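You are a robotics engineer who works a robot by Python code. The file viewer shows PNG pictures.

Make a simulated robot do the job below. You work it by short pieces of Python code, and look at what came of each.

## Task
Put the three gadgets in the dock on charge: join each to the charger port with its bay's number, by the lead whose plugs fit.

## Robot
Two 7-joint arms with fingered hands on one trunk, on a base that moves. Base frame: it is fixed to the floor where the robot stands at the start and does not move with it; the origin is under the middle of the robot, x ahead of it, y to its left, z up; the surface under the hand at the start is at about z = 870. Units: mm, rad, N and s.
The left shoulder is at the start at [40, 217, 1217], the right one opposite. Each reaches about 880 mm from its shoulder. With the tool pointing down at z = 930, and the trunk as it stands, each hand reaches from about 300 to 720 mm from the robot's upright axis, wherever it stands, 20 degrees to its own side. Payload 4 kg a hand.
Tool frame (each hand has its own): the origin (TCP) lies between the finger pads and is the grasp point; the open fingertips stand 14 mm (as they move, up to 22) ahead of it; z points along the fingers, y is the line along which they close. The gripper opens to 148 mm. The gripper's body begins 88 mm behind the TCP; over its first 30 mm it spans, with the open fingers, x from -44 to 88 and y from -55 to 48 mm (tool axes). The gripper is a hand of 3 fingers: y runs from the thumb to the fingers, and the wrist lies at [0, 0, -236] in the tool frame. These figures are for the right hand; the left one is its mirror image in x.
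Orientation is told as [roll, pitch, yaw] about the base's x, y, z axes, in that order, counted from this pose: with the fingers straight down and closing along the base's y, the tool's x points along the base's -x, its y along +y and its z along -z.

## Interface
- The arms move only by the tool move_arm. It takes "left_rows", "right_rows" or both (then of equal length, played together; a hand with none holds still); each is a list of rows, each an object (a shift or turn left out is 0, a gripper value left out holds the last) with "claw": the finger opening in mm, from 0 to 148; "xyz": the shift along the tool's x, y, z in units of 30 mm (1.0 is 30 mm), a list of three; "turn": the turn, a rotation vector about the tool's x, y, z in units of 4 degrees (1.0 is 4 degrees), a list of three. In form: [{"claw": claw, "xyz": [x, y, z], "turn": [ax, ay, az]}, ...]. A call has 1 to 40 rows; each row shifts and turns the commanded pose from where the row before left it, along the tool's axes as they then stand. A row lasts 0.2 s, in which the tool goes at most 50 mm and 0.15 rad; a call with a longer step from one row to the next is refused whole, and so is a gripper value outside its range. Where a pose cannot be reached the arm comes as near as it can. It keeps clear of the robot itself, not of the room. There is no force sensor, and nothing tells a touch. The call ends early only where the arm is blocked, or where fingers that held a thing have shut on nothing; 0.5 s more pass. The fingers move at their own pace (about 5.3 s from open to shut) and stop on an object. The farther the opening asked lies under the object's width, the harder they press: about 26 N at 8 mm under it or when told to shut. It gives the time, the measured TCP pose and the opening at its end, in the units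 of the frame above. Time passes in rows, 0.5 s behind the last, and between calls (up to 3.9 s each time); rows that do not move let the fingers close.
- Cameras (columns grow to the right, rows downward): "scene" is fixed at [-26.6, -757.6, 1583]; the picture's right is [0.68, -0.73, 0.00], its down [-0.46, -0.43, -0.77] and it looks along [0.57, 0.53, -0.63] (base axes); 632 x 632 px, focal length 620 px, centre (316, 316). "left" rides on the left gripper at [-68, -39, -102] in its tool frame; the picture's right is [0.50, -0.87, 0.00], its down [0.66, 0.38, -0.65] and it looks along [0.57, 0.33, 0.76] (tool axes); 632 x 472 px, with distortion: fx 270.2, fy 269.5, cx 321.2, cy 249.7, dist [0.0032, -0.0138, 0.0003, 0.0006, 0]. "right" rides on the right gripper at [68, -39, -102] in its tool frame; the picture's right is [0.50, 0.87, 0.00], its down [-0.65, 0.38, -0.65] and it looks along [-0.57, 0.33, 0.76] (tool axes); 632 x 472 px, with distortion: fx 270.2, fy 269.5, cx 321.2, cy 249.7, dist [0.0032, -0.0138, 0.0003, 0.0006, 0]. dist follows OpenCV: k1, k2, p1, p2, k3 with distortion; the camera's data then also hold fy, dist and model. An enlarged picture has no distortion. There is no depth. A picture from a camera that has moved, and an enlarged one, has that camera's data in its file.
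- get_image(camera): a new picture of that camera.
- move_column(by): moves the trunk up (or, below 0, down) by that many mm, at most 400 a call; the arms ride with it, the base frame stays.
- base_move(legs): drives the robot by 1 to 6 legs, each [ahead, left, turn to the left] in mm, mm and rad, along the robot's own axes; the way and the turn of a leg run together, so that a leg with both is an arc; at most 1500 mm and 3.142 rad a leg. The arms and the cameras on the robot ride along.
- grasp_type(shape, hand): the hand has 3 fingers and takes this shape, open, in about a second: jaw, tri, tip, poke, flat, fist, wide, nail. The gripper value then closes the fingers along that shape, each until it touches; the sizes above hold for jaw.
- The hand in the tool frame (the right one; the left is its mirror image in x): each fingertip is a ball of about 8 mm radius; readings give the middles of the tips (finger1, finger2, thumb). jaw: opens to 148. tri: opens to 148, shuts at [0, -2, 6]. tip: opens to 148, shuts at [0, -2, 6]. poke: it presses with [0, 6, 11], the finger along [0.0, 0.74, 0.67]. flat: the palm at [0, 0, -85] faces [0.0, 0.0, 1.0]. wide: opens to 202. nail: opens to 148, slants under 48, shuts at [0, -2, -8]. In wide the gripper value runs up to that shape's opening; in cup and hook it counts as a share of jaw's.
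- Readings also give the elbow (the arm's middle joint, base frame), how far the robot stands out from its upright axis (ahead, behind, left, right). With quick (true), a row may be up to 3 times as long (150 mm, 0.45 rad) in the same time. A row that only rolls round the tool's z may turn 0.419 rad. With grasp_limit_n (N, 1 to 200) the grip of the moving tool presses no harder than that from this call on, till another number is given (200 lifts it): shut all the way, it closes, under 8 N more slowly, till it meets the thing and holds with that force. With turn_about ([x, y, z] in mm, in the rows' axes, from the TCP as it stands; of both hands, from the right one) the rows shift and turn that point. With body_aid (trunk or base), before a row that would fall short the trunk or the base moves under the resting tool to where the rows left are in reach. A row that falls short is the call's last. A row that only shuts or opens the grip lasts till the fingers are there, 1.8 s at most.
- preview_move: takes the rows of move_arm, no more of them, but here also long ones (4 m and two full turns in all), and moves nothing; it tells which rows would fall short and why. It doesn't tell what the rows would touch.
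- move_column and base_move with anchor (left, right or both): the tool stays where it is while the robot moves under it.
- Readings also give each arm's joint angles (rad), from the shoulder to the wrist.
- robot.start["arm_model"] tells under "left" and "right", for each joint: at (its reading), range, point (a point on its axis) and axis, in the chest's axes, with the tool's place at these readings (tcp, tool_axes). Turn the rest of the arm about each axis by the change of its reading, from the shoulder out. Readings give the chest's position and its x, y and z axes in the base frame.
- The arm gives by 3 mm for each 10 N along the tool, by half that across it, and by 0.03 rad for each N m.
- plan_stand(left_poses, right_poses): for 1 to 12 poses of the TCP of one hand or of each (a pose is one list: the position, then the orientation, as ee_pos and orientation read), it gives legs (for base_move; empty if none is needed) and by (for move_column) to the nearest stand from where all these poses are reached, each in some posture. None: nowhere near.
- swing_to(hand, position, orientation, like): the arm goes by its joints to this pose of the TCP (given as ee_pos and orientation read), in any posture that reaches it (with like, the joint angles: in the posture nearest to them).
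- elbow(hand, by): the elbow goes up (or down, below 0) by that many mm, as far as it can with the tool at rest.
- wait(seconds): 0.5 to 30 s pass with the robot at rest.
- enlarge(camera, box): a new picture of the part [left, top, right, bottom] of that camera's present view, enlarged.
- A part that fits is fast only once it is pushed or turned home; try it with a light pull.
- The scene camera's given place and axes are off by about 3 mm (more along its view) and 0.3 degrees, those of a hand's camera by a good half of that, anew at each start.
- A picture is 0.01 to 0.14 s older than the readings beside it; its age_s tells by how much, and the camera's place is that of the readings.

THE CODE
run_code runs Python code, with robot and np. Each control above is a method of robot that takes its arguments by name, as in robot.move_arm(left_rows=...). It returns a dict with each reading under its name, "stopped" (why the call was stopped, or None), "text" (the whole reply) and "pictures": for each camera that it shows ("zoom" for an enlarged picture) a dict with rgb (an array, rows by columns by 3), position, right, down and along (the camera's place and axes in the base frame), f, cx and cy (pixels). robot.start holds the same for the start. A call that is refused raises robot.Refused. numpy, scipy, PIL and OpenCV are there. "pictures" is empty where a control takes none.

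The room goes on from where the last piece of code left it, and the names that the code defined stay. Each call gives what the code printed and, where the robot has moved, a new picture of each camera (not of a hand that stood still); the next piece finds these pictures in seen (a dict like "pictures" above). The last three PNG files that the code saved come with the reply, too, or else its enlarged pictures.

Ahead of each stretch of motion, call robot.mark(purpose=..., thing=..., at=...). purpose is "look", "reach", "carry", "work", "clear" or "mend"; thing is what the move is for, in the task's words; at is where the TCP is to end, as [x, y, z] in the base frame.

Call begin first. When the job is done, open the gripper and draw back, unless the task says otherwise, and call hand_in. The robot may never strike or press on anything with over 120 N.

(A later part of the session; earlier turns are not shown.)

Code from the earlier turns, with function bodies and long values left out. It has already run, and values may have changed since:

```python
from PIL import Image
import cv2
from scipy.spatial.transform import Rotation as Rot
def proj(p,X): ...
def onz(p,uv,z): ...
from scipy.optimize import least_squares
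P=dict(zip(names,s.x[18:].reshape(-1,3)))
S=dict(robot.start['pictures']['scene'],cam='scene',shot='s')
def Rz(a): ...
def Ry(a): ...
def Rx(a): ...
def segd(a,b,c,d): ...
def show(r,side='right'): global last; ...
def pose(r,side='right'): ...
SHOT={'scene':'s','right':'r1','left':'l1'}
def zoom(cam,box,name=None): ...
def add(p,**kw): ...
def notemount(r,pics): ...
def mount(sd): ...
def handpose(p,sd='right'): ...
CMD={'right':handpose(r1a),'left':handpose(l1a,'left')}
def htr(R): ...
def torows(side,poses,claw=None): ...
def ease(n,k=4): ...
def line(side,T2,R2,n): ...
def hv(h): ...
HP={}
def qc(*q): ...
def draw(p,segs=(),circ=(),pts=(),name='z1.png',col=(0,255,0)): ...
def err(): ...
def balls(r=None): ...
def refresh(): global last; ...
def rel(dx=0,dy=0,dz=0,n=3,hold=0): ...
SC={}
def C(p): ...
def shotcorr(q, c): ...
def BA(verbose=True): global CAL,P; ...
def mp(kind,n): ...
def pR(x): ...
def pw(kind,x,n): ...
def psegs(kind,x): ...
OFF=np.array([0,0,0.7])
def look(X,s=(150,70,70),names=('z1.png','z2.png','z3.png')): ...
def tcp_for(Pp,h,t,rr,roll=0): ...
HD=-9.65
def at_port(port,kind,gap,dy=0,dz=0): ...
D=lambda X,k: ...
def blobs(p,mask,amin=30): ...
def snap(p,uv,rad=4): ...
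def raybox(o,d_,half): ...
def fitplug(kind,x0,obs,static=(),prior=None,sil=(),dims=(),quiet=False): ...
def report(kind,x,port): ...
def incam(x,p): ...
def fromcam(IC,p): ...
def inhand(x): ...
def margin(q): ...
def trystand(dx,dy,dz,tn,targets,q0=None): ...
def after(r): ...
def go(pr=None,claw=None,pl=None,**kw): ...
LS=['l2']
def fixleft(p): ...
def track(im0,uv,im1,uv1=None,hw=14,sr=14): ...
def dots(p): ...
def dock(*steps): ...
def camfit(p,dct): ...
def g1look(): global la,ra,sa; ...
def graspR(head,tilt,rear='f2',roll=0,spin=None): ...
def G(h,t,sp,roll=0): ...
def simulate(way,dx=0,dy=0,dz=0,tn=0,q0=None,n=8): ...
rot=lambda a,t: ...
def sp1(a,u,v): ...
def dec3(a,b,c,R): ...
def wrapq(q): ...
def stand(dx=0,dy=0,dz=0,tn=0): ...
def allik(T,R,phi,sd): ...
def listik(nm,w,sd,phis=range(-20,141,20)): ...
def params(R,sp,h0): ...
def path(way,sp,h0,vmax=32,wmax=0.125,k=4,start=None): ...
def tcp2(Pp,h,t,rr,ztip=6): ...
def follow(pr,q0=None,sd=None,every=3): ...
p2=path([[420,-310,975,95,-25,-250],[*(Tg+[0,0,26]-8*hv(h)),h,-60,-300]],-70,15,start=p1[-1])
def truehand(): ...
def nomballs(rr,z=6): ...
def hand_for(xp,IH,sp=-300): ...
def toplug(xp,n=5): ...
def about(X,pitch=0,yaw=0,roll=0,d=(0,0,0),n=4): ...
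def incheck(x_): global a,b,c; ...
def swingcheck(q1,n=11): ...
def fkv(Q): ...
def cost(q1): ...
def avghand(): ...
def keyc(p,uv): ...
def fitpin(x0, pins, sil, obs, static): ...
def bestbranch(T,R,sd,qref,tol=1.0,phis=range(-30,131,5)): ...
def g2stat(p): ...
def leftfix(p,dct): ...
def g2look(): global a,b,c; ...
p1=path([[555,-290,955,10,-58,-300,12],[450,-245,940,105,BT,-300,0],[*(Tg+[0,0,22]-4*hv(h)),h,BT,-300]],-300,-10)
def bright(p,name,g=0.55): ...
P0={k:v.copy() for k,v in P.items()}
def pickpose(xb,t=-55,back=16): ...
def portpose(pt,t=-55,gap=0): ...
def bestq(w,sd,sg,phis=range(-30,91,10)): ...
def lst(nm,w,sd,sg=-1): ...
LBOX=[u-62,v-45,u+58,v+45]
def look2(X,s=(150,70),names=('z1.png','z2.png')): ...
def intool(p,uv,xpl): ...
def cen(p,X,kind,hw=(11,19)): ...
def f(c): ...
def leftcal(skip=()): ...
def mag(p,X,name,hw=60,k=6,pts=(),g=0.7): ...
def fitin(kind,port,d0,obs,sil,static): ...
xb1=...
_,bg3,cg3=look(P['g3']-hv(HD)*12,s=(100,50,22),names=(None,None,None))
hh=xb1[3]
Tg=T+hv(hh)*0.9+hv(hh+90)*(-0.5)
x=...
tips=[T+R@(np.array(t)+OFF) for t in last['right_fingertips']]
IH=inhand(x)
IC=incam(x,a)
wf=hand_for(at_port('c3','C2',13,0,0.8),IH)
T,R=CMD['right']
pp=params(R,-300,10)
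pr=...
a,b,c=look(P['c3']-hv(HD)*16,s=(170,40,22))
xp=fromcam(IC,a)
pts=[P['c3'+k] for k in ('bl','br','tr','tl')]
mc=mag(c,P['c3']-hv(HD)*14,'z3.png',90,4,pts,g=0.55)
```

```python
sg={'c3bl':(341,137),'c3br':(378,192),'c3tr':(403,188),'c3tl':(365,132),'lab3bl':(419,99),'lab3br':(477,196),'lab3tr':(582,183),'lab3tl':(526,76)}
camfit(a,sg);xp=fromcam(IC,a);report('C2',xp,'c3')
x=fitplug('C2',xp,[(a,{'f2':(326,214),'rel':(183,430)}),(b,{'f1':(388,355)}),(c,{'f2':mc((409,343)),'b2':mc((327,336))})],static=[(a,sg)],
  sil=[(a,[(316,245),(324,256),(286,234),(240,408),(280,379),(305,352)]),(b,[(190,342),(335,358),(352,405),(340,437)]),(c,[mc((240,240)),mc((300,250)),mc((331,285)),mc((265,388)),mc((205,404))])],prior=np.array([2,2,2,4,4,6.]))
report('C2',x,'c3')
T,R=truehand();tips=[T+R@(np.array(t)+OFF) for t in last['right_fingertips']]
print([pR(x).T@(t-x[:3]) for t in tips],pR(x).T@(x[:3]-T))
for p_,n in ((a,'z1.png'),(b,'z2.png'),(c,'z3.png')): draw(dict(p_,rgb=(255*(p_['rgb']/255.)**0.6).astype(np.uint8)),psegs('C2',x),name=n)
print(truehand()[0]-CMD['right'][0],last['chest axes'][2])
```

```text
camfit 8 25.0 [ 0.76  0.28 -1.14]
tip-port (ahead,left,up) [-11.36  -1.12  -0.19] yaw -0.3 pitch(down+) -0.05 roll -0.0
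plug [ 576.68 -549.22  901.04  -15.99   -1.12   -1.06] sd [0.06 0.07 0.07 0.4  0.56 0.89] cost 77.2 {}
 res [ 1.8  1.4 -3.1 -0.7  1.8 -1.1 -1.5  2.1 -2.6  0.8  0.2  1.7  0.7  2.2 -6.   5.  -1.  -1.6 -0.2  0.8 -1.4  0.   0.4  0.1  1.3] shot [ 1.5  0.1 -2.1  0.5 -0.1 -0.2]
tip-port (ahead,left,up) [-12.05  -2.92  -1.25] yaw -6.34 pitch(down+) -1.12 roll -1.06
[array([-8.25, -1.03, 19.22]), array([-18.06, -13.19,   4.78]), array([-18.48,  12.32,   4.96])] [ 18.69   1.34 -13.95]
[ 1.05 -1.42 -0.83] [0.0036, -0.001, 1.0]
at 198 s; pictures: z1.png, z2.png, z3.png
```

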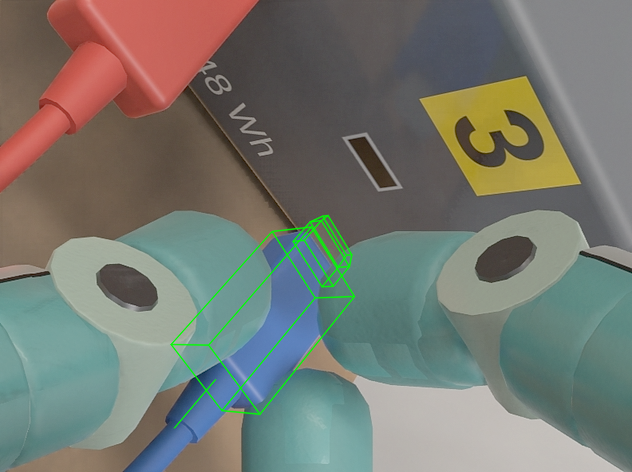

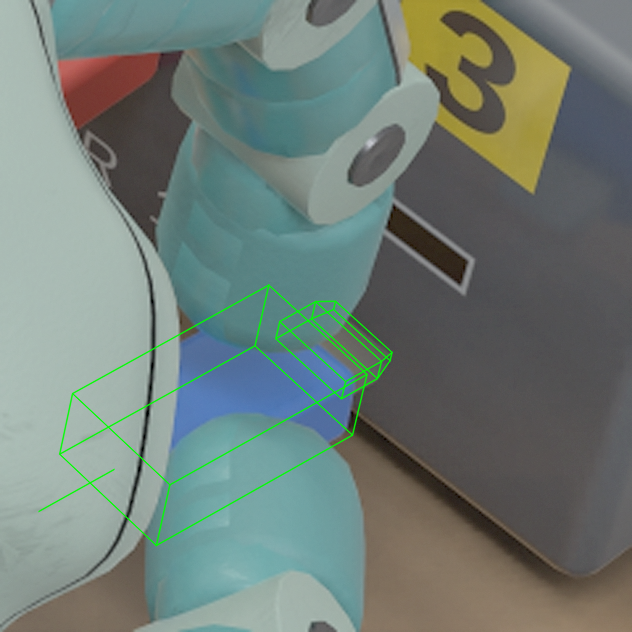

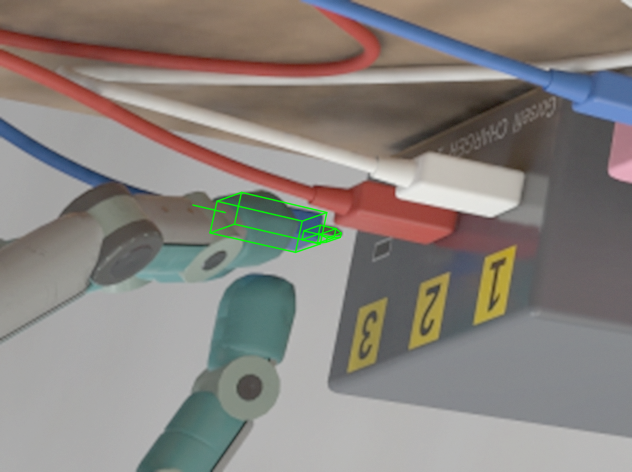

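```python
for k in list(P):
    if k.startswith(('c3','lab3')): P[k]=P0[k]+Rz(HD)@[-0.3,0.0,-0.15]
pts=[P['c3'+k] for k in ('bl','br','tr','tl')]
print([proj(C(b),X).round(1) for X in pts],[proj(C(b),P[k]).round(1) for k in ('lab3br','lab3tr')])
def lefttie(c,dct):
    base=SC[c['shot']].copy()
    def f(v):
        SC[c['shot']]=base+np.r_[v,0,0,0];q=C(c);return np.concatenate([v/1.0]+[(proj(q,P[n])-uv)/0.3 for n,uv in dct.items()])
    s=least_squares(f,np.zeros(3));f(s.x);print('lefttie',s.x,round(s.cost,1));return s.x
LT=lefttie(c,{'c3bl':mc((610,349)),'c3br':mc((543,380)),'c3tr':mc((530,453)),'c3tl':mc((599,422))})
sg={'c3bl':(341,137),'c3br':(378,192),'c3tr':(403,188),'c3tl':(365,132),'lab3bl':(419,99),'lab3br':(477,196)}
x=fitplug('C2',x,[(a,{'f2':(326,214),'rel':(183,430)}),(b,{'f1':(388,355)}),(c,{'f2':mc((409,343)),'b2':mc((327,336))})],static=[(a,sg)],
  sil=[(a,[(316,245),(324,256),(286,234),(240,408),(305,352),(314,341)]),(b,[(190,342),(335,358),(352,405),(340,437)]),(c,[mc((240,240)),mc((300,250)),mc((331,285)),mc((265,388)),mc((205,404))])],prior=np.array([2,2,2,4,4,6.]))
report('C2',x,'c3')
T,R=truehand();tips=[T+R@(np.array(t)+OFF) for t in last['right_fingertips']]
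print([pR(x).T@(t-x[:3]) for t in tips],pR(x).T@(x[:3]-T))
print(truehand()[0]-CMD['right'][0],last['chest axes'][2])
```

```text
[array([373.3, 225.2]), array([464.8, 295.2]), array([474.7, 261. ]), array([382.9, 191. ])] [array([535.7, 195.2]), array([569.7,  71.3])]
lefttie [-0.42 -0.15 -0.41] 5.0
plug [ 576.52 -549.11  900.66  -14.37    1.13   -2.34] sd [0.07 0.07 0.07 0.47 0.6  0.93] cost 19.9 {}
 res [-1.2  0.1  0.6  0.4  0.2 -0.1 -0.2  1.  -1.7  0.5  0.4  0.6  0.4  1.3 -0.4  0.2  0.6 -0.3  0.2 -0.2  0.  -0.2 -0.1 -1.7  0.3] shot [ 0.3  1.  -1.4  0.9 -0.2 -0.4]
tip-port (ahead,left,up) [-11.91  -2.66  -1.73] yaw -4.72 pitch(down+) 1.13 roll -2.34
[array([-9.65, -0.98, 19.64]), array([-19.24, -12.52,   4.55]), array([-18.92,  12.98,   5.32])] [ 19.88   0.87 -13.97]
[ 0.35 -0.92 -0.43] [0.0036, -0.001, 1.0]
at 198 s; pictures: none, as the robot has not moved
```

```python
x_=x.copy();x_[5]=-1.8
IH=inhand(x_);IC=incam(x,a)
pr=toplug(at_port('c3','C2',1.8,0.1,0.0),6)
print(params(pr[-1][1],-300,-10))
robot.mark(purpose='carry',thing='free plug of the blue lead to charger port 3',at=pr[-1][0].round(1).tolist())
r=go(pr,10,grasp_limit_n=5)
def lookc3(s=(150,40,22),back=12,mb=10):
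    leftcal(skip=('lab1','lab2','lab3'));SC['LT']=SC[LS[0]]+np.r_[LT,0,0,0]
    a,b,c=look(P0['c3']-hv(HD)*back,s=s);c['shot']='LT'
    print(last['chest axes'][2],{k:proj(C(a),P[k]).round() for k in ('c3bl','c3tl','lab3bl','lab3tl')})
    bright(a,'z1.png',0.6);bright(b,'z2.png',0.6)
    return a,b,c,mag(c,P0['c3']-hv(HD)*mb,'z3.png',90,4,[P['c3'+k] for k in ('bl','br','tr','tl')],g=0.55)
a,b,c,mc=lookc3()
xp=fromcam(IC,a);report('C2',xp,'c3')
for n in ['b1','b2','f1','f2','rel']: print(n,[proj(C(p_),pw('C2',xp,n)).round() for p_ in (a,b,c)])
```

```text
[  -8.    -54.84 -300.      2.76]
stopped None t 199.4
  ee_pos [566.2, -545.7, 916.9]
  orientation [0.562, 0.815, -2.539]
  opening 14.5
  fingertips [[9.1, 5.3, 4.4], [-12.7, 7.8, 6.1], [0.2, -12.5, 4.8]]
  joint angles [1.672, 2.206, -1.728, 1.028, -1.176, 0.766, -3.002]
  elbow [150.3, -352.8, 1081.8]
 cmd [ 566.67 -545.17  916.66] [ 63.19 -26.74 -49.91] cam-based [ 564.63 -545.41  914.72] [ 62.72 -26.6  -49.51] err [-2.04 -0.24 -1.95]
leftcal ['s2', 's3', 'wall', 'w', 'rb'] [ 0.18  0.41 -0.08 -0.18 -0.32 -0.15] 1.3
[0.0036, -0.0009, 1.0] {'c3bl': array([327., 145.]), 'c3tl': array([353., 140.]), 'lab3bl': array([416., 102.]), 'lab3tl': array([531.,  76.])}
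z3.png [array([547., 337.]), array([480., 366.]), array([466., 436.]), array([534., 408.])]
tip-port (ahead,left,up) [-4.47  0.2  -1.74] yaw -0.06 pitch(down+) 0.42 roll -0.63
b1 [array([331., 254.]), array([348., 344.]), array([312., 235.])]
b2 [array([297., 204.]), array([275., 289.]), array([325., 229.])]
f1 [array([350., 218.]), array([387., 312.]), array([337., 237.])]
f2 [array([322., 175.]), array([325., 265.]), array([348., 232.])]
rel [array([163., 421.]), array([ 70., 495.]), array([195., 207.])]
at 199 s; pictures: scene, right, z1.png, z2.png, z3.png
```

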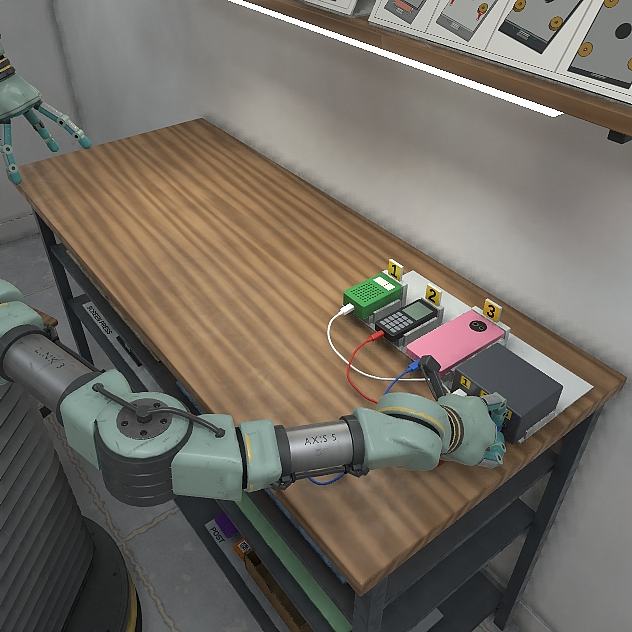

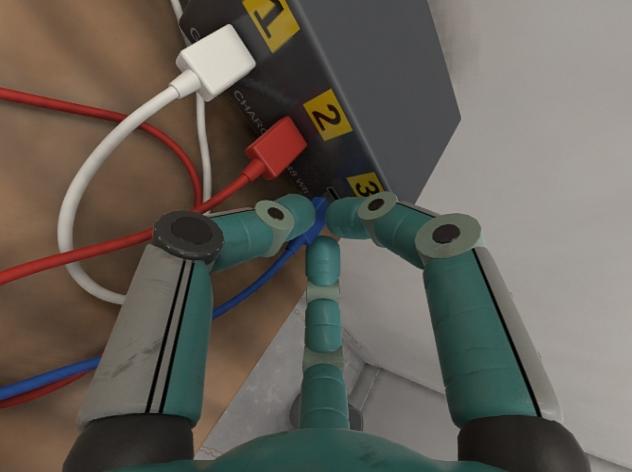

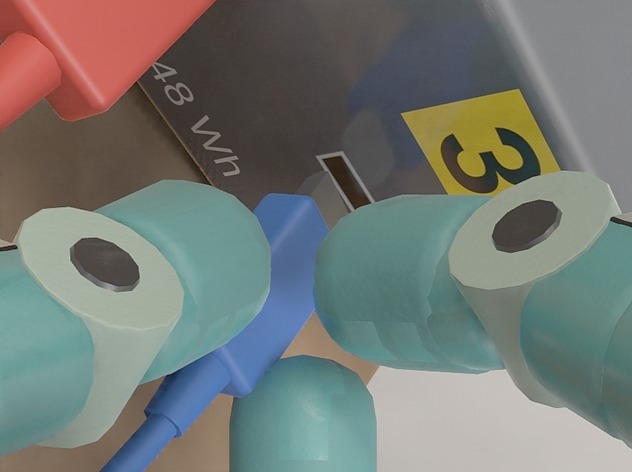

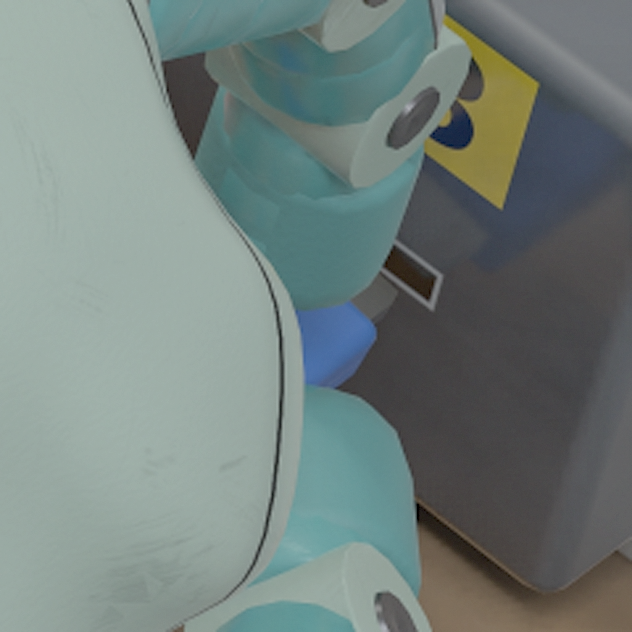

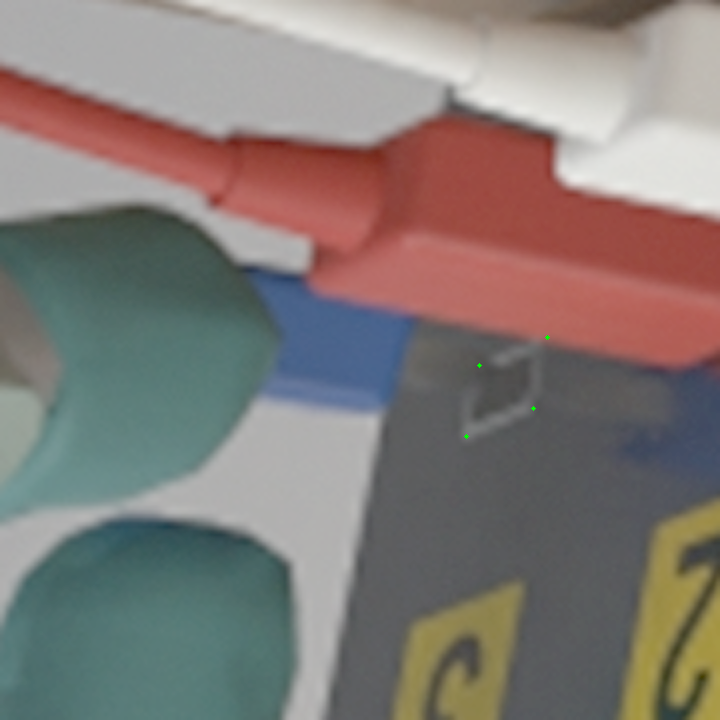

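```python
def enh(p,X,name,hw=60,k=6,pts=(),lo=20,hi=120):
    u,v=proj(C(p),X);u0,v0=int(u)-hw,int(v)-hw
    im=cv2.resize(cv2.GaussianBlur(p['rgb'],(0,0),0.8)[v0:v0+2*hw,u0:u0+2*hw],None,fx=k,fy=k,interpolation=cv2.INTER_CUBIC).astype(float)
    im=np.ascontiguousarray(np.clip((im-lo)*255/(hi-lo),0,255).astype(np.uint8))
    for Y in pts:
        w=(proj(C(p),Y)-[u0,v0])*k;cv2.circle(im,(int(w[0]),int(w[1])),2,(0,255,0),-1)
    Image.fromarray(im).save(name);print(name,[((proj(C(p),Y)-[u0,v0])*k).round() for Y in pts])
    return lambda uv:np.array(uv)/k+[u0,v0]
X=P['c3']-hv(HD)*5
ma=enh(a,X,'z1.png',60,6,pts,20,110);mb=enh(b,X,'z2.png',70,5,pts,20,110);mc=enh(c,X,'z3.png',45,8,pts,20,90)
```

```text
z1.png [array([276.,  29.]), array([517., 407.]), array([674., 386.]), array([432.,  -2.])]
z2.png [array([279., 135.]), array([736., 485.]), array([786., 314.]), array([326., -36.])]
z3.png [array([590., 290.]), array([456., 348.]), array([429., 489.]), array([564., 432.])]
at 199 s; pictures: z1.png, z2.png, z3.png
```

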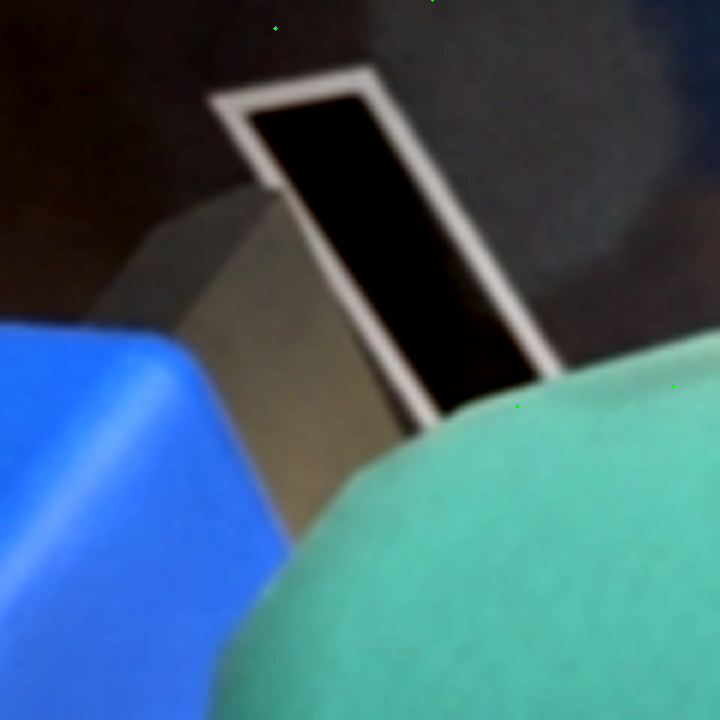

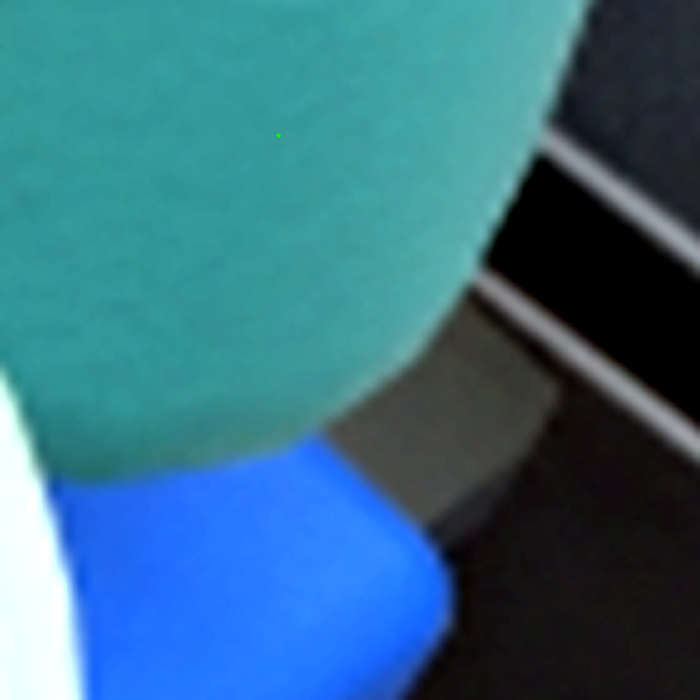

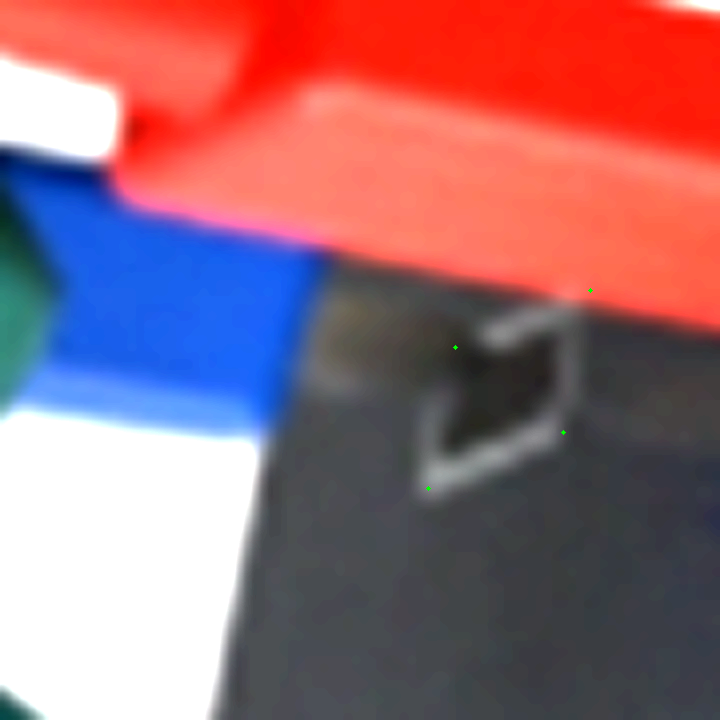

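```python
sg={'c3bl':ma((206,96)),'c3tl':ma((371,65)),'lab3bl':(401,114),'lab3tl':(519,89)}
camfit(a,sg);xp=fromcam(IC,a);report('C2',xp,'c3')
lefttie(c,{'c3bl':mc((589,293)),'c3tr':mc((423,497)),'c3tl':mc((562,440))})
xp[5]=8
x=fitplug('C2',xp,[(a,{'f2':ma((281,186)),'rel':(164,421)}),(b,{'f1':mb((560,390))})],static=[(a,sg)],
  sil=[(a,[ma((225,415)),ma((270,505)),ma((70,325)),(240,396),(297,337),(308,321)]),(b,[(363,314),(368,357),(340,384)]),(c,[mc((60,415)),mc((200,430)),mc((305,330))])],prior=np.array([2,2,2,4,4,8.]))
report('C2',x,'c3')
T,R=truehand();tips=[T+R@(np.array(t)+OFF) for t in last['right_fingertips']]
print([pR(x).T@(t-x[:3]) for t in tips],pR(x).T@(x[:3]-T))
for p_,n in ((a,'z1.png'),(b,'z2.png'),(c,'z3.png')): draw(dict(p_,rgb=(255*(p_['rgb']/255.)**0.6).astype(np.uint8)),psegs('C2',x),name=n)
print(truehand()[0]-CMD['right'][0],last['chest axes'][2])
```

```text
camfit 4 14.1 [ 2.09 -0.33  0.58]
tip-port (ahead,left,up) [-2.34  0.21 -1.15] yaw -0.09 pitch(down+) 0.4 roll -0.66
lefttie [ 0.07 -0.1  -0.24] 2.5
plug [ 586.44 -547.79  901.61   -7.07   -1.87   13.58] sd [0.08 0.07 0.08 0.54 0.74 0.89] cost 20.5 {}
 res [-0.4 -0.5  0.1  1.4 -0.5 -0.1  0.2  0.4  1.3  1.1 -0.1  0.8  0.2 -0.7 -0.3 -0.5 -1.6 -1.4] shot [ 3.3 -0.4  1.   0.1 -0.3 -0.3]
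tip-port (ahead,left,up) [-2.34  1.12 -0.44] yaw 2.58 pitch(down+) -1.87 roll 13.58
[array([-9.05,  3.77, 19.26]), array([-18.69, -11.68,   6.9 ]), array([-18.54,  12.23,   3.94])] [ 19.49  -3.05 -14.02]
[-0.06 -0.48 -1.35] [0.0036, -0.0009, 1.0]
at 199 s; pictures: z1.png, z2.png, z3.png
```

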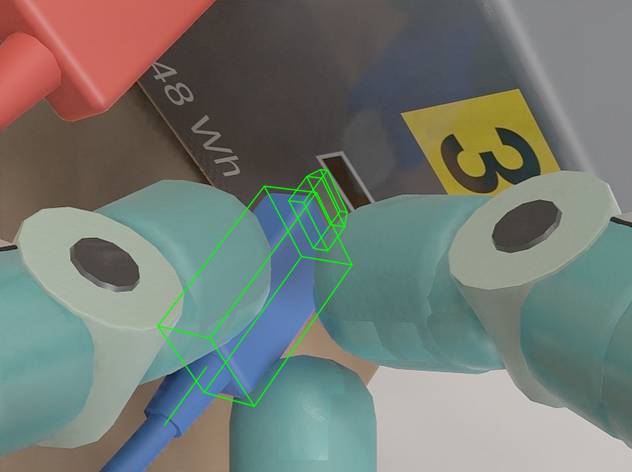

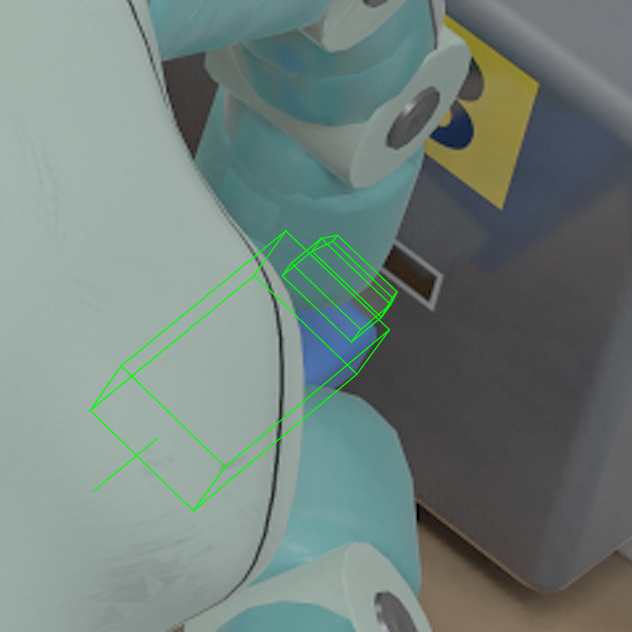

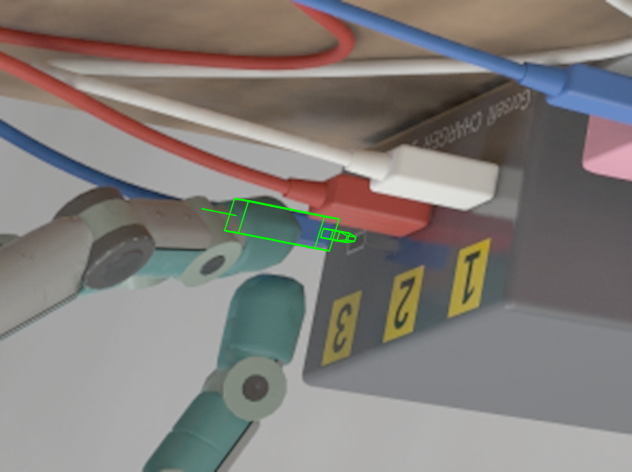

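```python
p0=r['pictures']['right'];g1_=robot.get_image(camera='right');p1=g1_['pictures']['right'];print(p0.get('age_s'),p1.get('age_s'),g1_['text'][:300])
p2=seen['right'];print(p2.get('age_s'))
cr=lambda p:cv2.resize(p['rgb'][180:280,270:370],None,fx=4,fy=4,interpolation=cv2.INTER_CUBIC)
Image.fromarray(np.hstack([cr(p0),cr(p1),np.clip(128+4*(cr(p1).astype(int)-cr(p0)),0,255).astype(np.uint8)])).save('z1.png')
a3,b3,c3=look(P0['c3']-hv(HD)*12,s=(150,40,22),names=(None,None,None))
print(a.get('age_s'),c.get('age_s'),c3.get('age_s'))
cr=lambda p:cv2.resize(p['rgb'][190:290,260:360],None,fx=4,fy=4,interpolation=cv2.INTER_CUBIC)
Image.fromarray(np.hstack([cr(c),cr(c3),np.clip(128+4*(cr(c3).astype(int)-cr(c)),0,255).astype(np.uint8)])).save('z2.png')
x_=x.copy();IH=inhand(x_)
for rl in (0,4):
    xt=at_port('c3','C2',1.8);xt[5]=rl;pr=toplug(xt,4);print(params(pr[-1][1],-300,-10),robot.preview_move(right_rows=torows('right',pr))['text'])
```

```text
Traceback (most recent call last):
  File "code186", line 1, in <module>
    p0=r['pictures']['right'];g1_=robot.get_image(camera='right');p1=g1_['pictures']['right'];print(p0.get('age_s'),p1.get('age_s'),g1_['text'][:300])
       ~~~~~~~~~~~~~^^^^^^^^^
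KeyError: 'right'
at 199 s; pictures: none, as the robot has not moved
```

```python
p0=HP['pic'];g1_=robot.get_image(camera='right');p1=g1_['pictures']['right'];print(p0.get('age_s'),p1.get('age_s'),g1_['text'][:900])
cr=lambda p:cv2.resize(p['rgb'][180:280,270:370],None,fx=4,fy=4,interpolation=cv2.INTER_CUBIC)
Image.fromarray(np.hstack([cr(p0),cr(p1),np.clip(128+4*(cr(p1).astype(int)-cr(p0)),0,255).astype(np.uint8)])).save('z1.png')
a3,b3,c3=look(P0['c3']-hv(HD)*12,s=(150,40,22),names=(None,None,None))
print(a.get('age_s'),c.get('age_s'),c3.get('age_s'))
cr=lambda p:cv2.resize(p['rgb'][190:290,260:360],None,fx=4,fy=4,interpolation=cv2.INTER_CUBIC)
Image.fromarray(np.hstack([cr(c),cr(c3),np.clip(128+4*(cr(c3).astype(int)-cr(c)),0,255).astype(np.uint8)])).save('z2.png')
x_=x.copy();IH=inhand(x_)
for rl in (0,4):
    xt=at_port('c3','C2',1.8);xt[5]=rl;pr=toplug(xt,4);print(params(pr[-1][1],-300,-10),robot.preview_move(right_rows=torows('right',pr))['text'])
```

```text
0.038 0.038 taken
0.038 0.04 0.04
[ -10.68  -53.21 -300.    -10.85] every row is in reach
right fingertips at the last pose, as now bent (base frame): [[578.0, -542.0, 923.0], [566.0, -556.0, 911.0], [570.0, -532.0, 907.0]]
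[ -10.67  -53.14 -300.     -6.85] every row is in reach
right fingertips at the last pose, as now bent (base frame): [[577.0, -544.0, 924.0], [566.0, -557.0, 910.0], [570.0, -533.0, 908.0]]
at 199 s; pictures: scene, z1.png, z2.png
```

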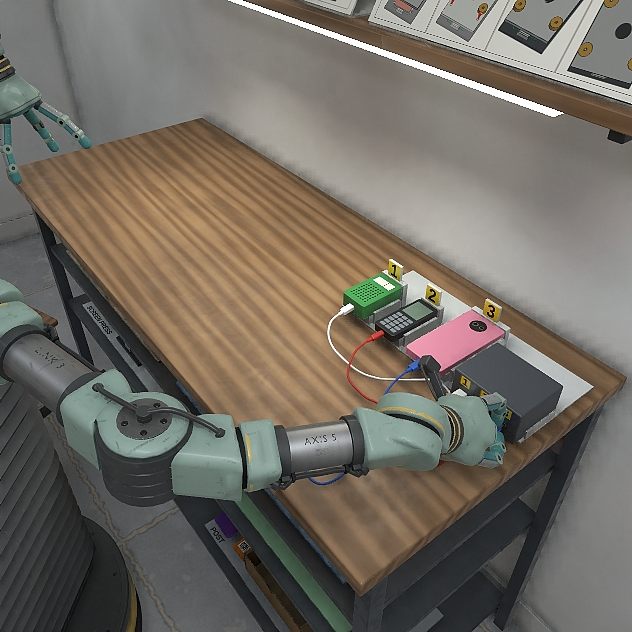

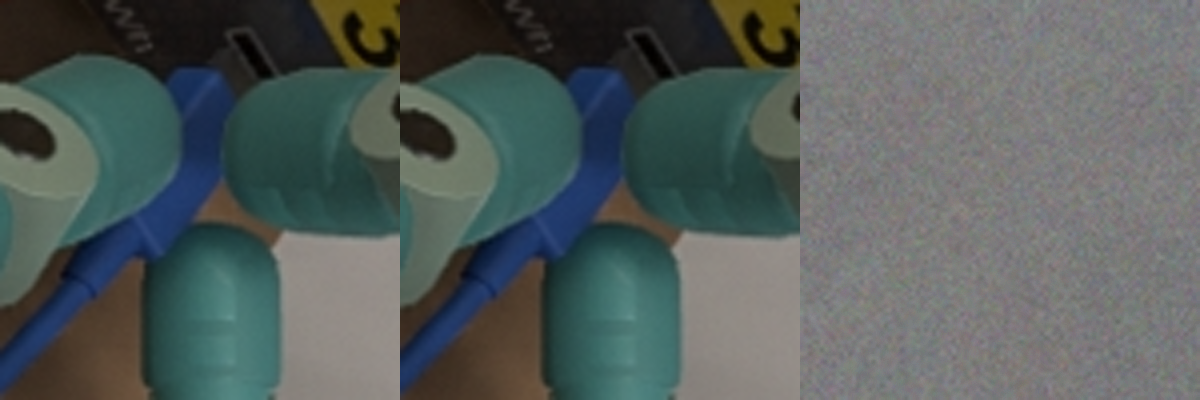

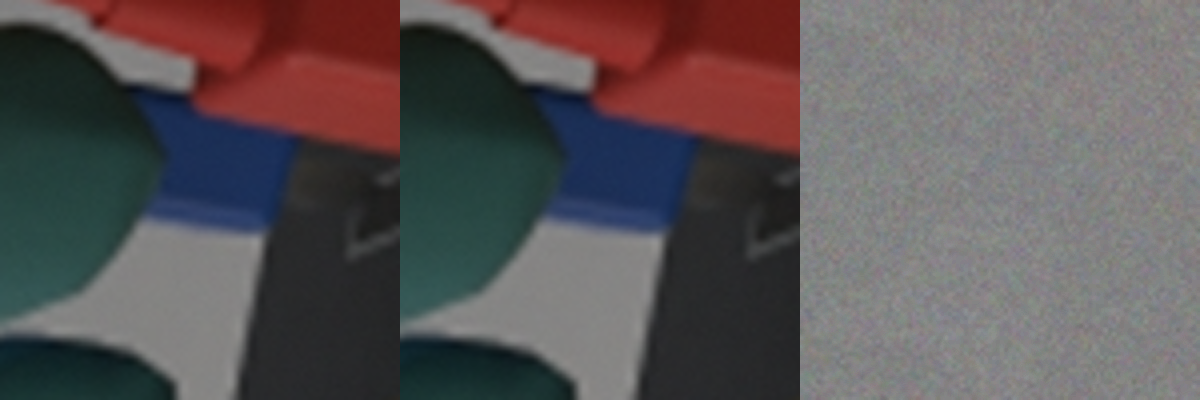

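```python
pf=dict(HP['pic'],cam='right',shot=SHOT['right'])
for nm,uv in (('white',(445,451)),('white',(455,435)),('white',(432,451)),('red',(425,468)),('red',(443,460)),('red',(405,463)),('edge',(500,477))): print(nm,D(onz(C(S),uv,873),'c3').round())
# red cable from port 2, by hand camera and left camera
for uv in [(230,190),(150,236),(75,256),(0,277)]:
    print(uv,[D(onz(C(pf),uv,z_),'c3').round() for z_ in (897,885,875)])
T,R=truehand()
for nm,pt in (('disc1',[0,-26,-15.6]),('disc2',[0,-38,-45])): print(nm,D(T+R@np.array(pt),'c3').round())
lz=fixleft(zoom('left',[LBOX[0]-25,LBOX[1]+10,LBOX[0]+65,LBOX[1]+77],'z1.png'))
```

```text
white [-83.  30. -29.]
white [-49.  42. -29.]
white [-98.  42. -29.]
red [-127.   26.  -29.]
red [-97.  21. -29.]
red [-143.   50.  -29.]
edge [-56. -48. -29.]
(230, 190) [array([-42.,  38.,  -5.]), array([-36.,  36., -17.]), array([-32.,  34., -27.])]
(150, 236) [array([-76.,  46.,  -5.]), array([-74.,  44., -17.]), array([-73.,  43., -27.])]
(75, 256) [array([-94.,  56.,  -5.]), array([-95.,  55., -17.]), array([-95.,  55., -27.])]
(0, 277) [array([-109.,   64.,   -5.]), array([-111.,   64.,  -17.]), array([-112.,   64.,  -27.])]
disc1 [-49.  22.  13.]
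disc2 [-77.  31.  25.]
at 199 s; pictures: z1.png
```

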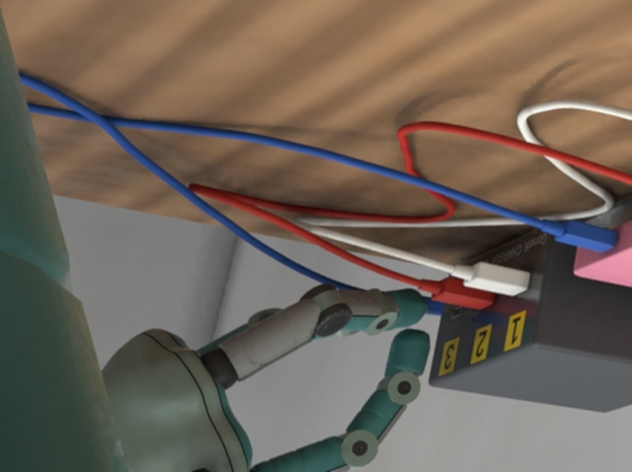

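```python
T,R=CMD['right'];EW=np.array([0.0,-0.6,-1.0])
Tt=P['c3']+Rz(HD)@[-37,-15,0];Tt[2]=886.2
Rg=G(-12.5,-54.5,-300,0);Tg=Tt-EW
w_=Rot.from_matrix(R.T@Rg).as_rotvec()
pr=[(T+(Tg-T)*np.array([sx,sx,sz]),R@Rot.from_rotvec(w_*sx).as_matrix()) for sx,sz in ((0.3,0.2),(0.7,0.52),(0.95,0.76),(1,0.88),(1,0.96),(1,1),(1,1))]
robot.mark(purpose='mend',thing='slipping plug of the blue lead, seated anew on the table',at=Tg.round(1).tolist())
r=go(pr,10,grasp_limit_n=2.5)
xg=np.r_[P['c3']+Rz(HD)@[-17.5,-16,0],-13,0,0];xg[2]=875.1
leftcal(skip=('lab1','lab2','lab3'));SC['LT']=SC[LS[0]]+np.r_[LT,0,0,0]
a,b,c=look(pw('C2',xg,[-10,0,0]),s=(150,40,22));c['shot']='LT'
bright(a,'z1.png',0.7);bright(b,'z2.png',0.7);bright(c,'z3.png',0.7);print(last['chest axes'][2])
```

```text
stopped None t 201.1
  ee_pos [556.3, -558.5, 888.4]
  orientation [0.61, 0.785, -2.579]
  opening 13.6
  fingertips [[9.5, 5.8, 4.4], [-13.0, 8.8, 6.2], [0.0, -14.4, 6.3]]
  joint angles [1.695, 2.232, -1.82, 1.077, -1.21, 0.609, -2.882]
  elbow [144.2, -352.3, 1073.9]
 cmd [ 555.89 -558.06  887.2 ] [ 58.97 -24.02 -50.52] cam-based [ 554.57 -559.74  888.56] [ 58.85 -24.15 -50.67] err [-1.33 -1.69  1.36]
leftcal ['s2', 's3', 'wall', 'w', 'rb'] [-0.02 -0.31 -0.5  -0.3   0.01  0.12] 6.9
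[0.0034, -0.0007, 1.0]
at 201 s; pictures: scene, right, z1.png, z2.png, z3.png
```

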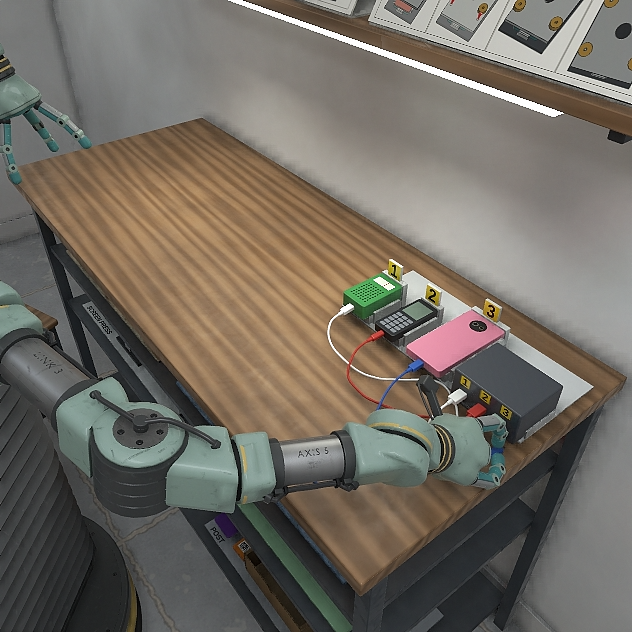

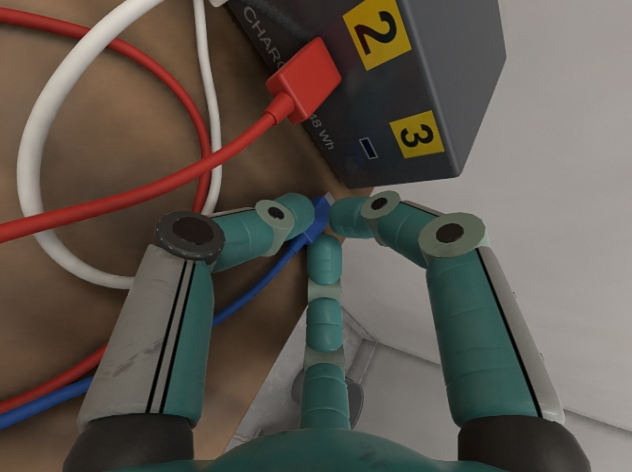

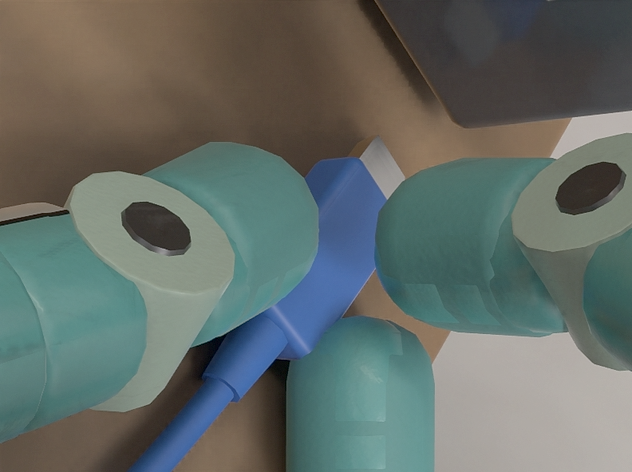

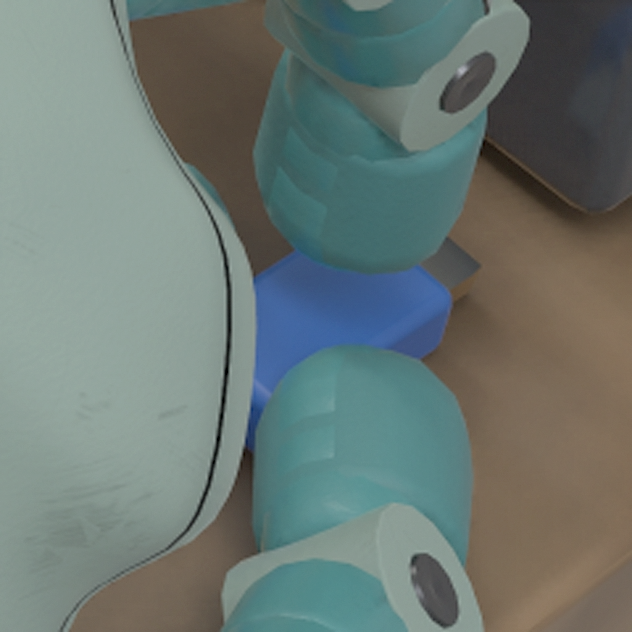

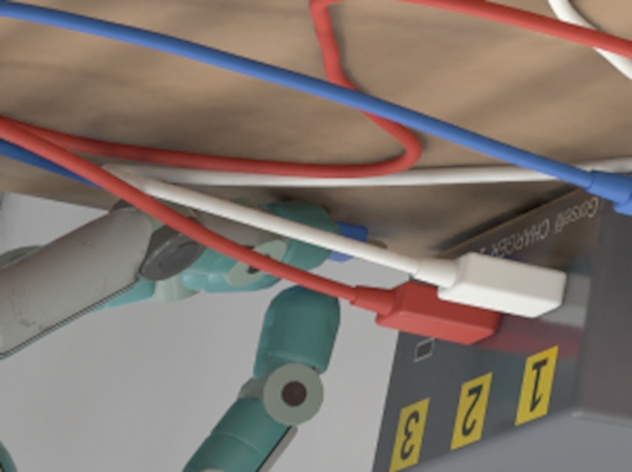

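```python
a4,_=look2(P['c3']+[0,0,8],s=(130,40),names=('z1.png',None))
print({k:proj(C(a4),P[k]).round() for k in ('c3bl','c3br','c3tr','c3tl','lab3bl','lab3br')})
mc=mag(c,pw('C2',xg,[-6,0,0]),'z2.png',60,6,g=0.6)
```

```text
{'c3bl': array([195., 211.]), 'c3br': array([245., 305.]), 'c3tr': array([286., 296.]), 'c3tl': array([237., 198.]), 'lab3bl': array([347., 126.]), 'lab3br': array([421., 304.])}
z2.png []
at 201 s; pictures: z1.png, z2.png
```

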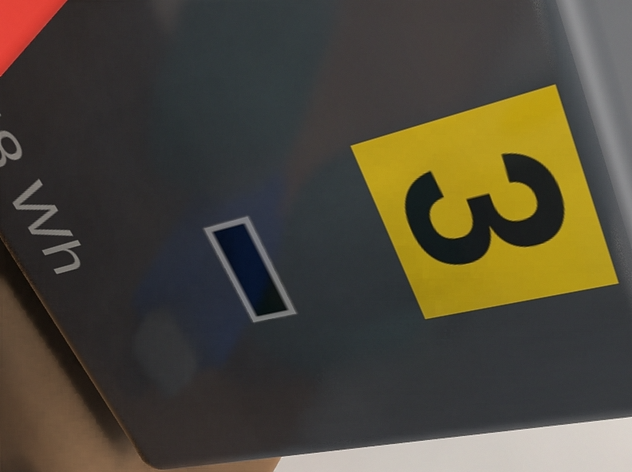

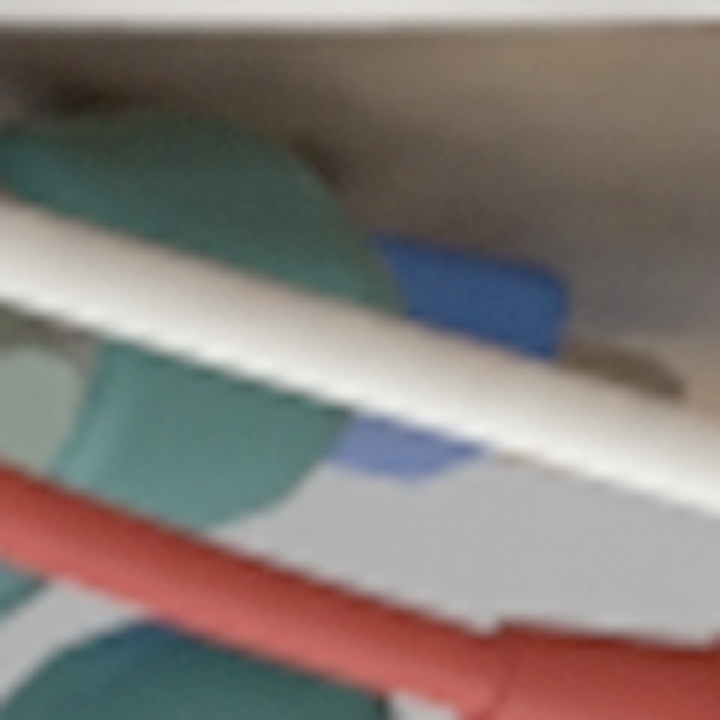

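```python
sg={'c3bl':(204,228),'c3br':(254,322),'c3tr':(297,314),'c3tl':(248,216),'lab3bl':(350,146),'lab3br':(426,319)}
x=fitplug('C2',xg,[(a,{'f2':(378,136),'rel':(220,389)}),(b,{'f1':(481,266),'b1':(449,290)})],static=[(a4,sg)],
  sil=[(a,[(368,171),(380,189),(335,158),(360,290),(350,304),(290,360)]),(b,[(275,264),(435,277),(448,320),(430,351)]),(c,[mc((430,242)),mc((500,258)),mc((567,315)),mc((450,467)),mc((365,474))])],prior=np.array([3,3,2,6,4,6.]))
print(D(x[:3],'c3'))
T,R=truehand();tips=[T+R@(np.array(t)+OFF) for t in last['right_fingertips']]
print([pR(x).T@(t-x[:3]) for t in tips],pR(x).T@(x[:3]-T))
print(T,T-CMD['right'][0],params(R,-300,-10))
for p_,n in ((a,'z1.png'),(b,'z2.png'),(c,'z3.png')): draw(dict(p_,rgb=(255*(p_['rgb']/255.)**0.6).astype(np.uint8)),psegs('C2',x),name=n)
```

```text
plug [ 575.42 -563.1   874.59  -11.47   -0.33    4.44] sd [0.07 0.07 0.07 0.42 0.58 0.77] cost 99.1 {}
 res [-0.  -0.7  1.1  0.4 -0.7 -0.1 -4.5  4.  -1.7  0.1  2.5  0.5  0.   1.   1.5  0.2  0.6  1.2 -2.3 -2.5  1.4 -8.   1.9] shot [ 1.6  2.  -0.7  0.4  0.4  0.6]
[-17.01 -16.11 -27.67]
[array([-9.68,  1.56, 19.66]), array([-18.99, -13.25,   5.09]), array([-18.57,  13.24,   2.74])] [ 20.31  -1.59 -13.59]
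[ 555.55 -558.52  888.14] [-0.35 -0.47  0.94] [ -12.63  -54.62 -300.      0.11]
at 201 s; pictures: z1.png, z2.png, z3.png
```

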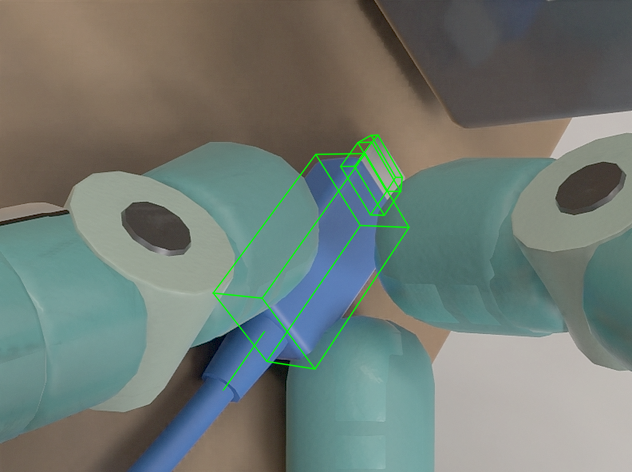

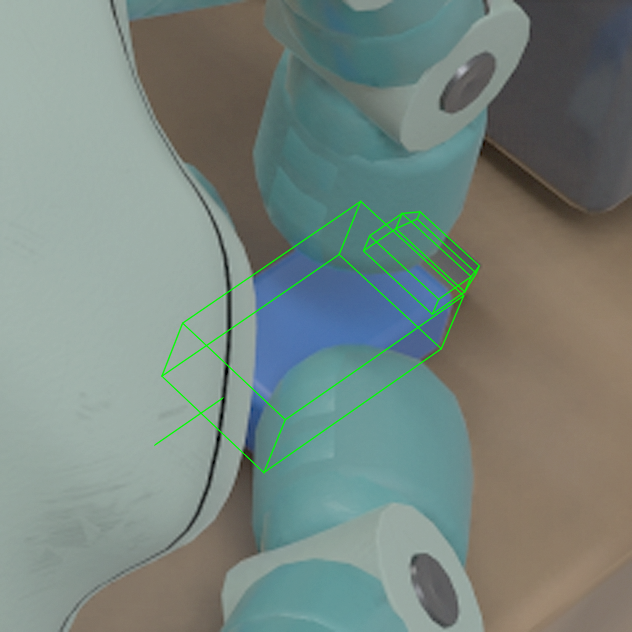

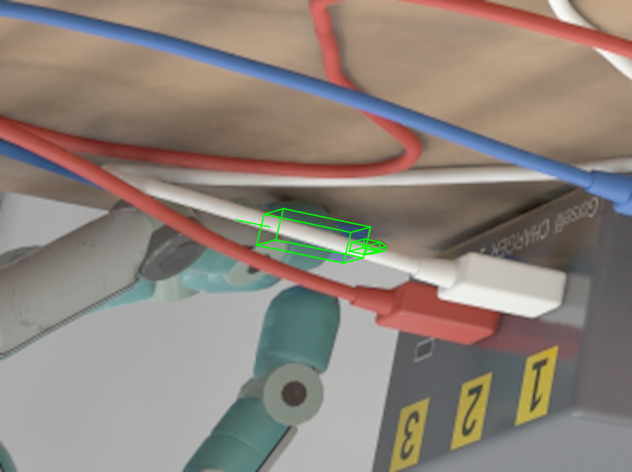

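```python
T,R=CMD['right'];Tg=T+hv(x[3])*1.8+hv(x[3]+90)*(-0.3)+[0,0,-2.9]
robot.mark(purpose='mend',thing='grip on the free plug of the blue lead',at=Tg.round(1).tolist())
pr=[(T+(Tg-T)*np.array([sx,sx,sz]),R) for sx,sz in ((0,0),(0.5,0.0),(1,0.3),(1,0.7),(1,1),(1,1),(1,1),(1,1))]
r=go(pr,[19,19,19,10,10,10,10,10],grasp_limit_n=4.5)
leftcal(skip=('lab1','lab2','lab3'));SC['LT']=SC[LS[0]]+np.r_[LT,0,0,0]
a,b,c=look(pw('C2',xg,[-10,0,0]),s=(150,40,22));c['shot']='LT'
bright(a,'z1.png',0.7);bright(b,'z2.png',0.7);print(last['chest axes'][2])
a5,_=look2(P['c3']+[0,0,8],s=(130,40),names=(None,None))
def trackall(p0,d0,p1):
    o={}
    for k,uv in d0.items():
        w,sc=track(p0['rgb'],uv,p1['rgb'],proj(C(p1),P[k]),14,40)
        if sc>0.85: o[k]=w
    return o
sg5=trackall(a4,sg,a5);print(sg5);camfit(a5,sg5)
mc=mag(c,pw('C2',xg,[-6,0,0]),'z3.png',60,6,g=0.6)
```

```text
stopped None t 203.2
  ee_pos [556.5, -558.2, 885.9]
  orientation [0.611, 0.786, -2.579]
  opening 15.3
  fingertips [[7.3, 4.4, 3.3], [-12.1, 8.8, 4.9], [0.3, -11.7, 3.7]]
  joint angles [1.705, 2.224, -1.827, 1.065, -1.206, 0.613, -2.892]
  elbow [147.3, -353.9, 1068.0]
 cmd [ 557.6  -558.71  884.3 ] [ 58.97 -24.02 -50.52] cam-based [ 557.15 -557.84  886.38] [ 58.95 -24.27 -50.6 ] err [-0.45  0.87  2.08]
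leftcal ['s2', 's3', 'wall', 'w', 'rb'] [ 0.24 -0.38 -0.11  0.03 -0.08 -0.12] 5.2
[0.0028, -0.0001, 1.0]
{'c3bl': array([190.28, 212.29]), 'c3br': array([239.98, 305.83]), 'c3tr': array([283.12, 297.96]), 'c3tl': array([234.58, 200.66]), 'lab3bl': array([337.77, 132.05]), 'lab3br': array([412.91, 303.96])}
camfit 6 34.4 [-1.    0.96  1.12]
z3.png []
at 203 s; pictures: scene, z1.png, z2.png, z3.png
```

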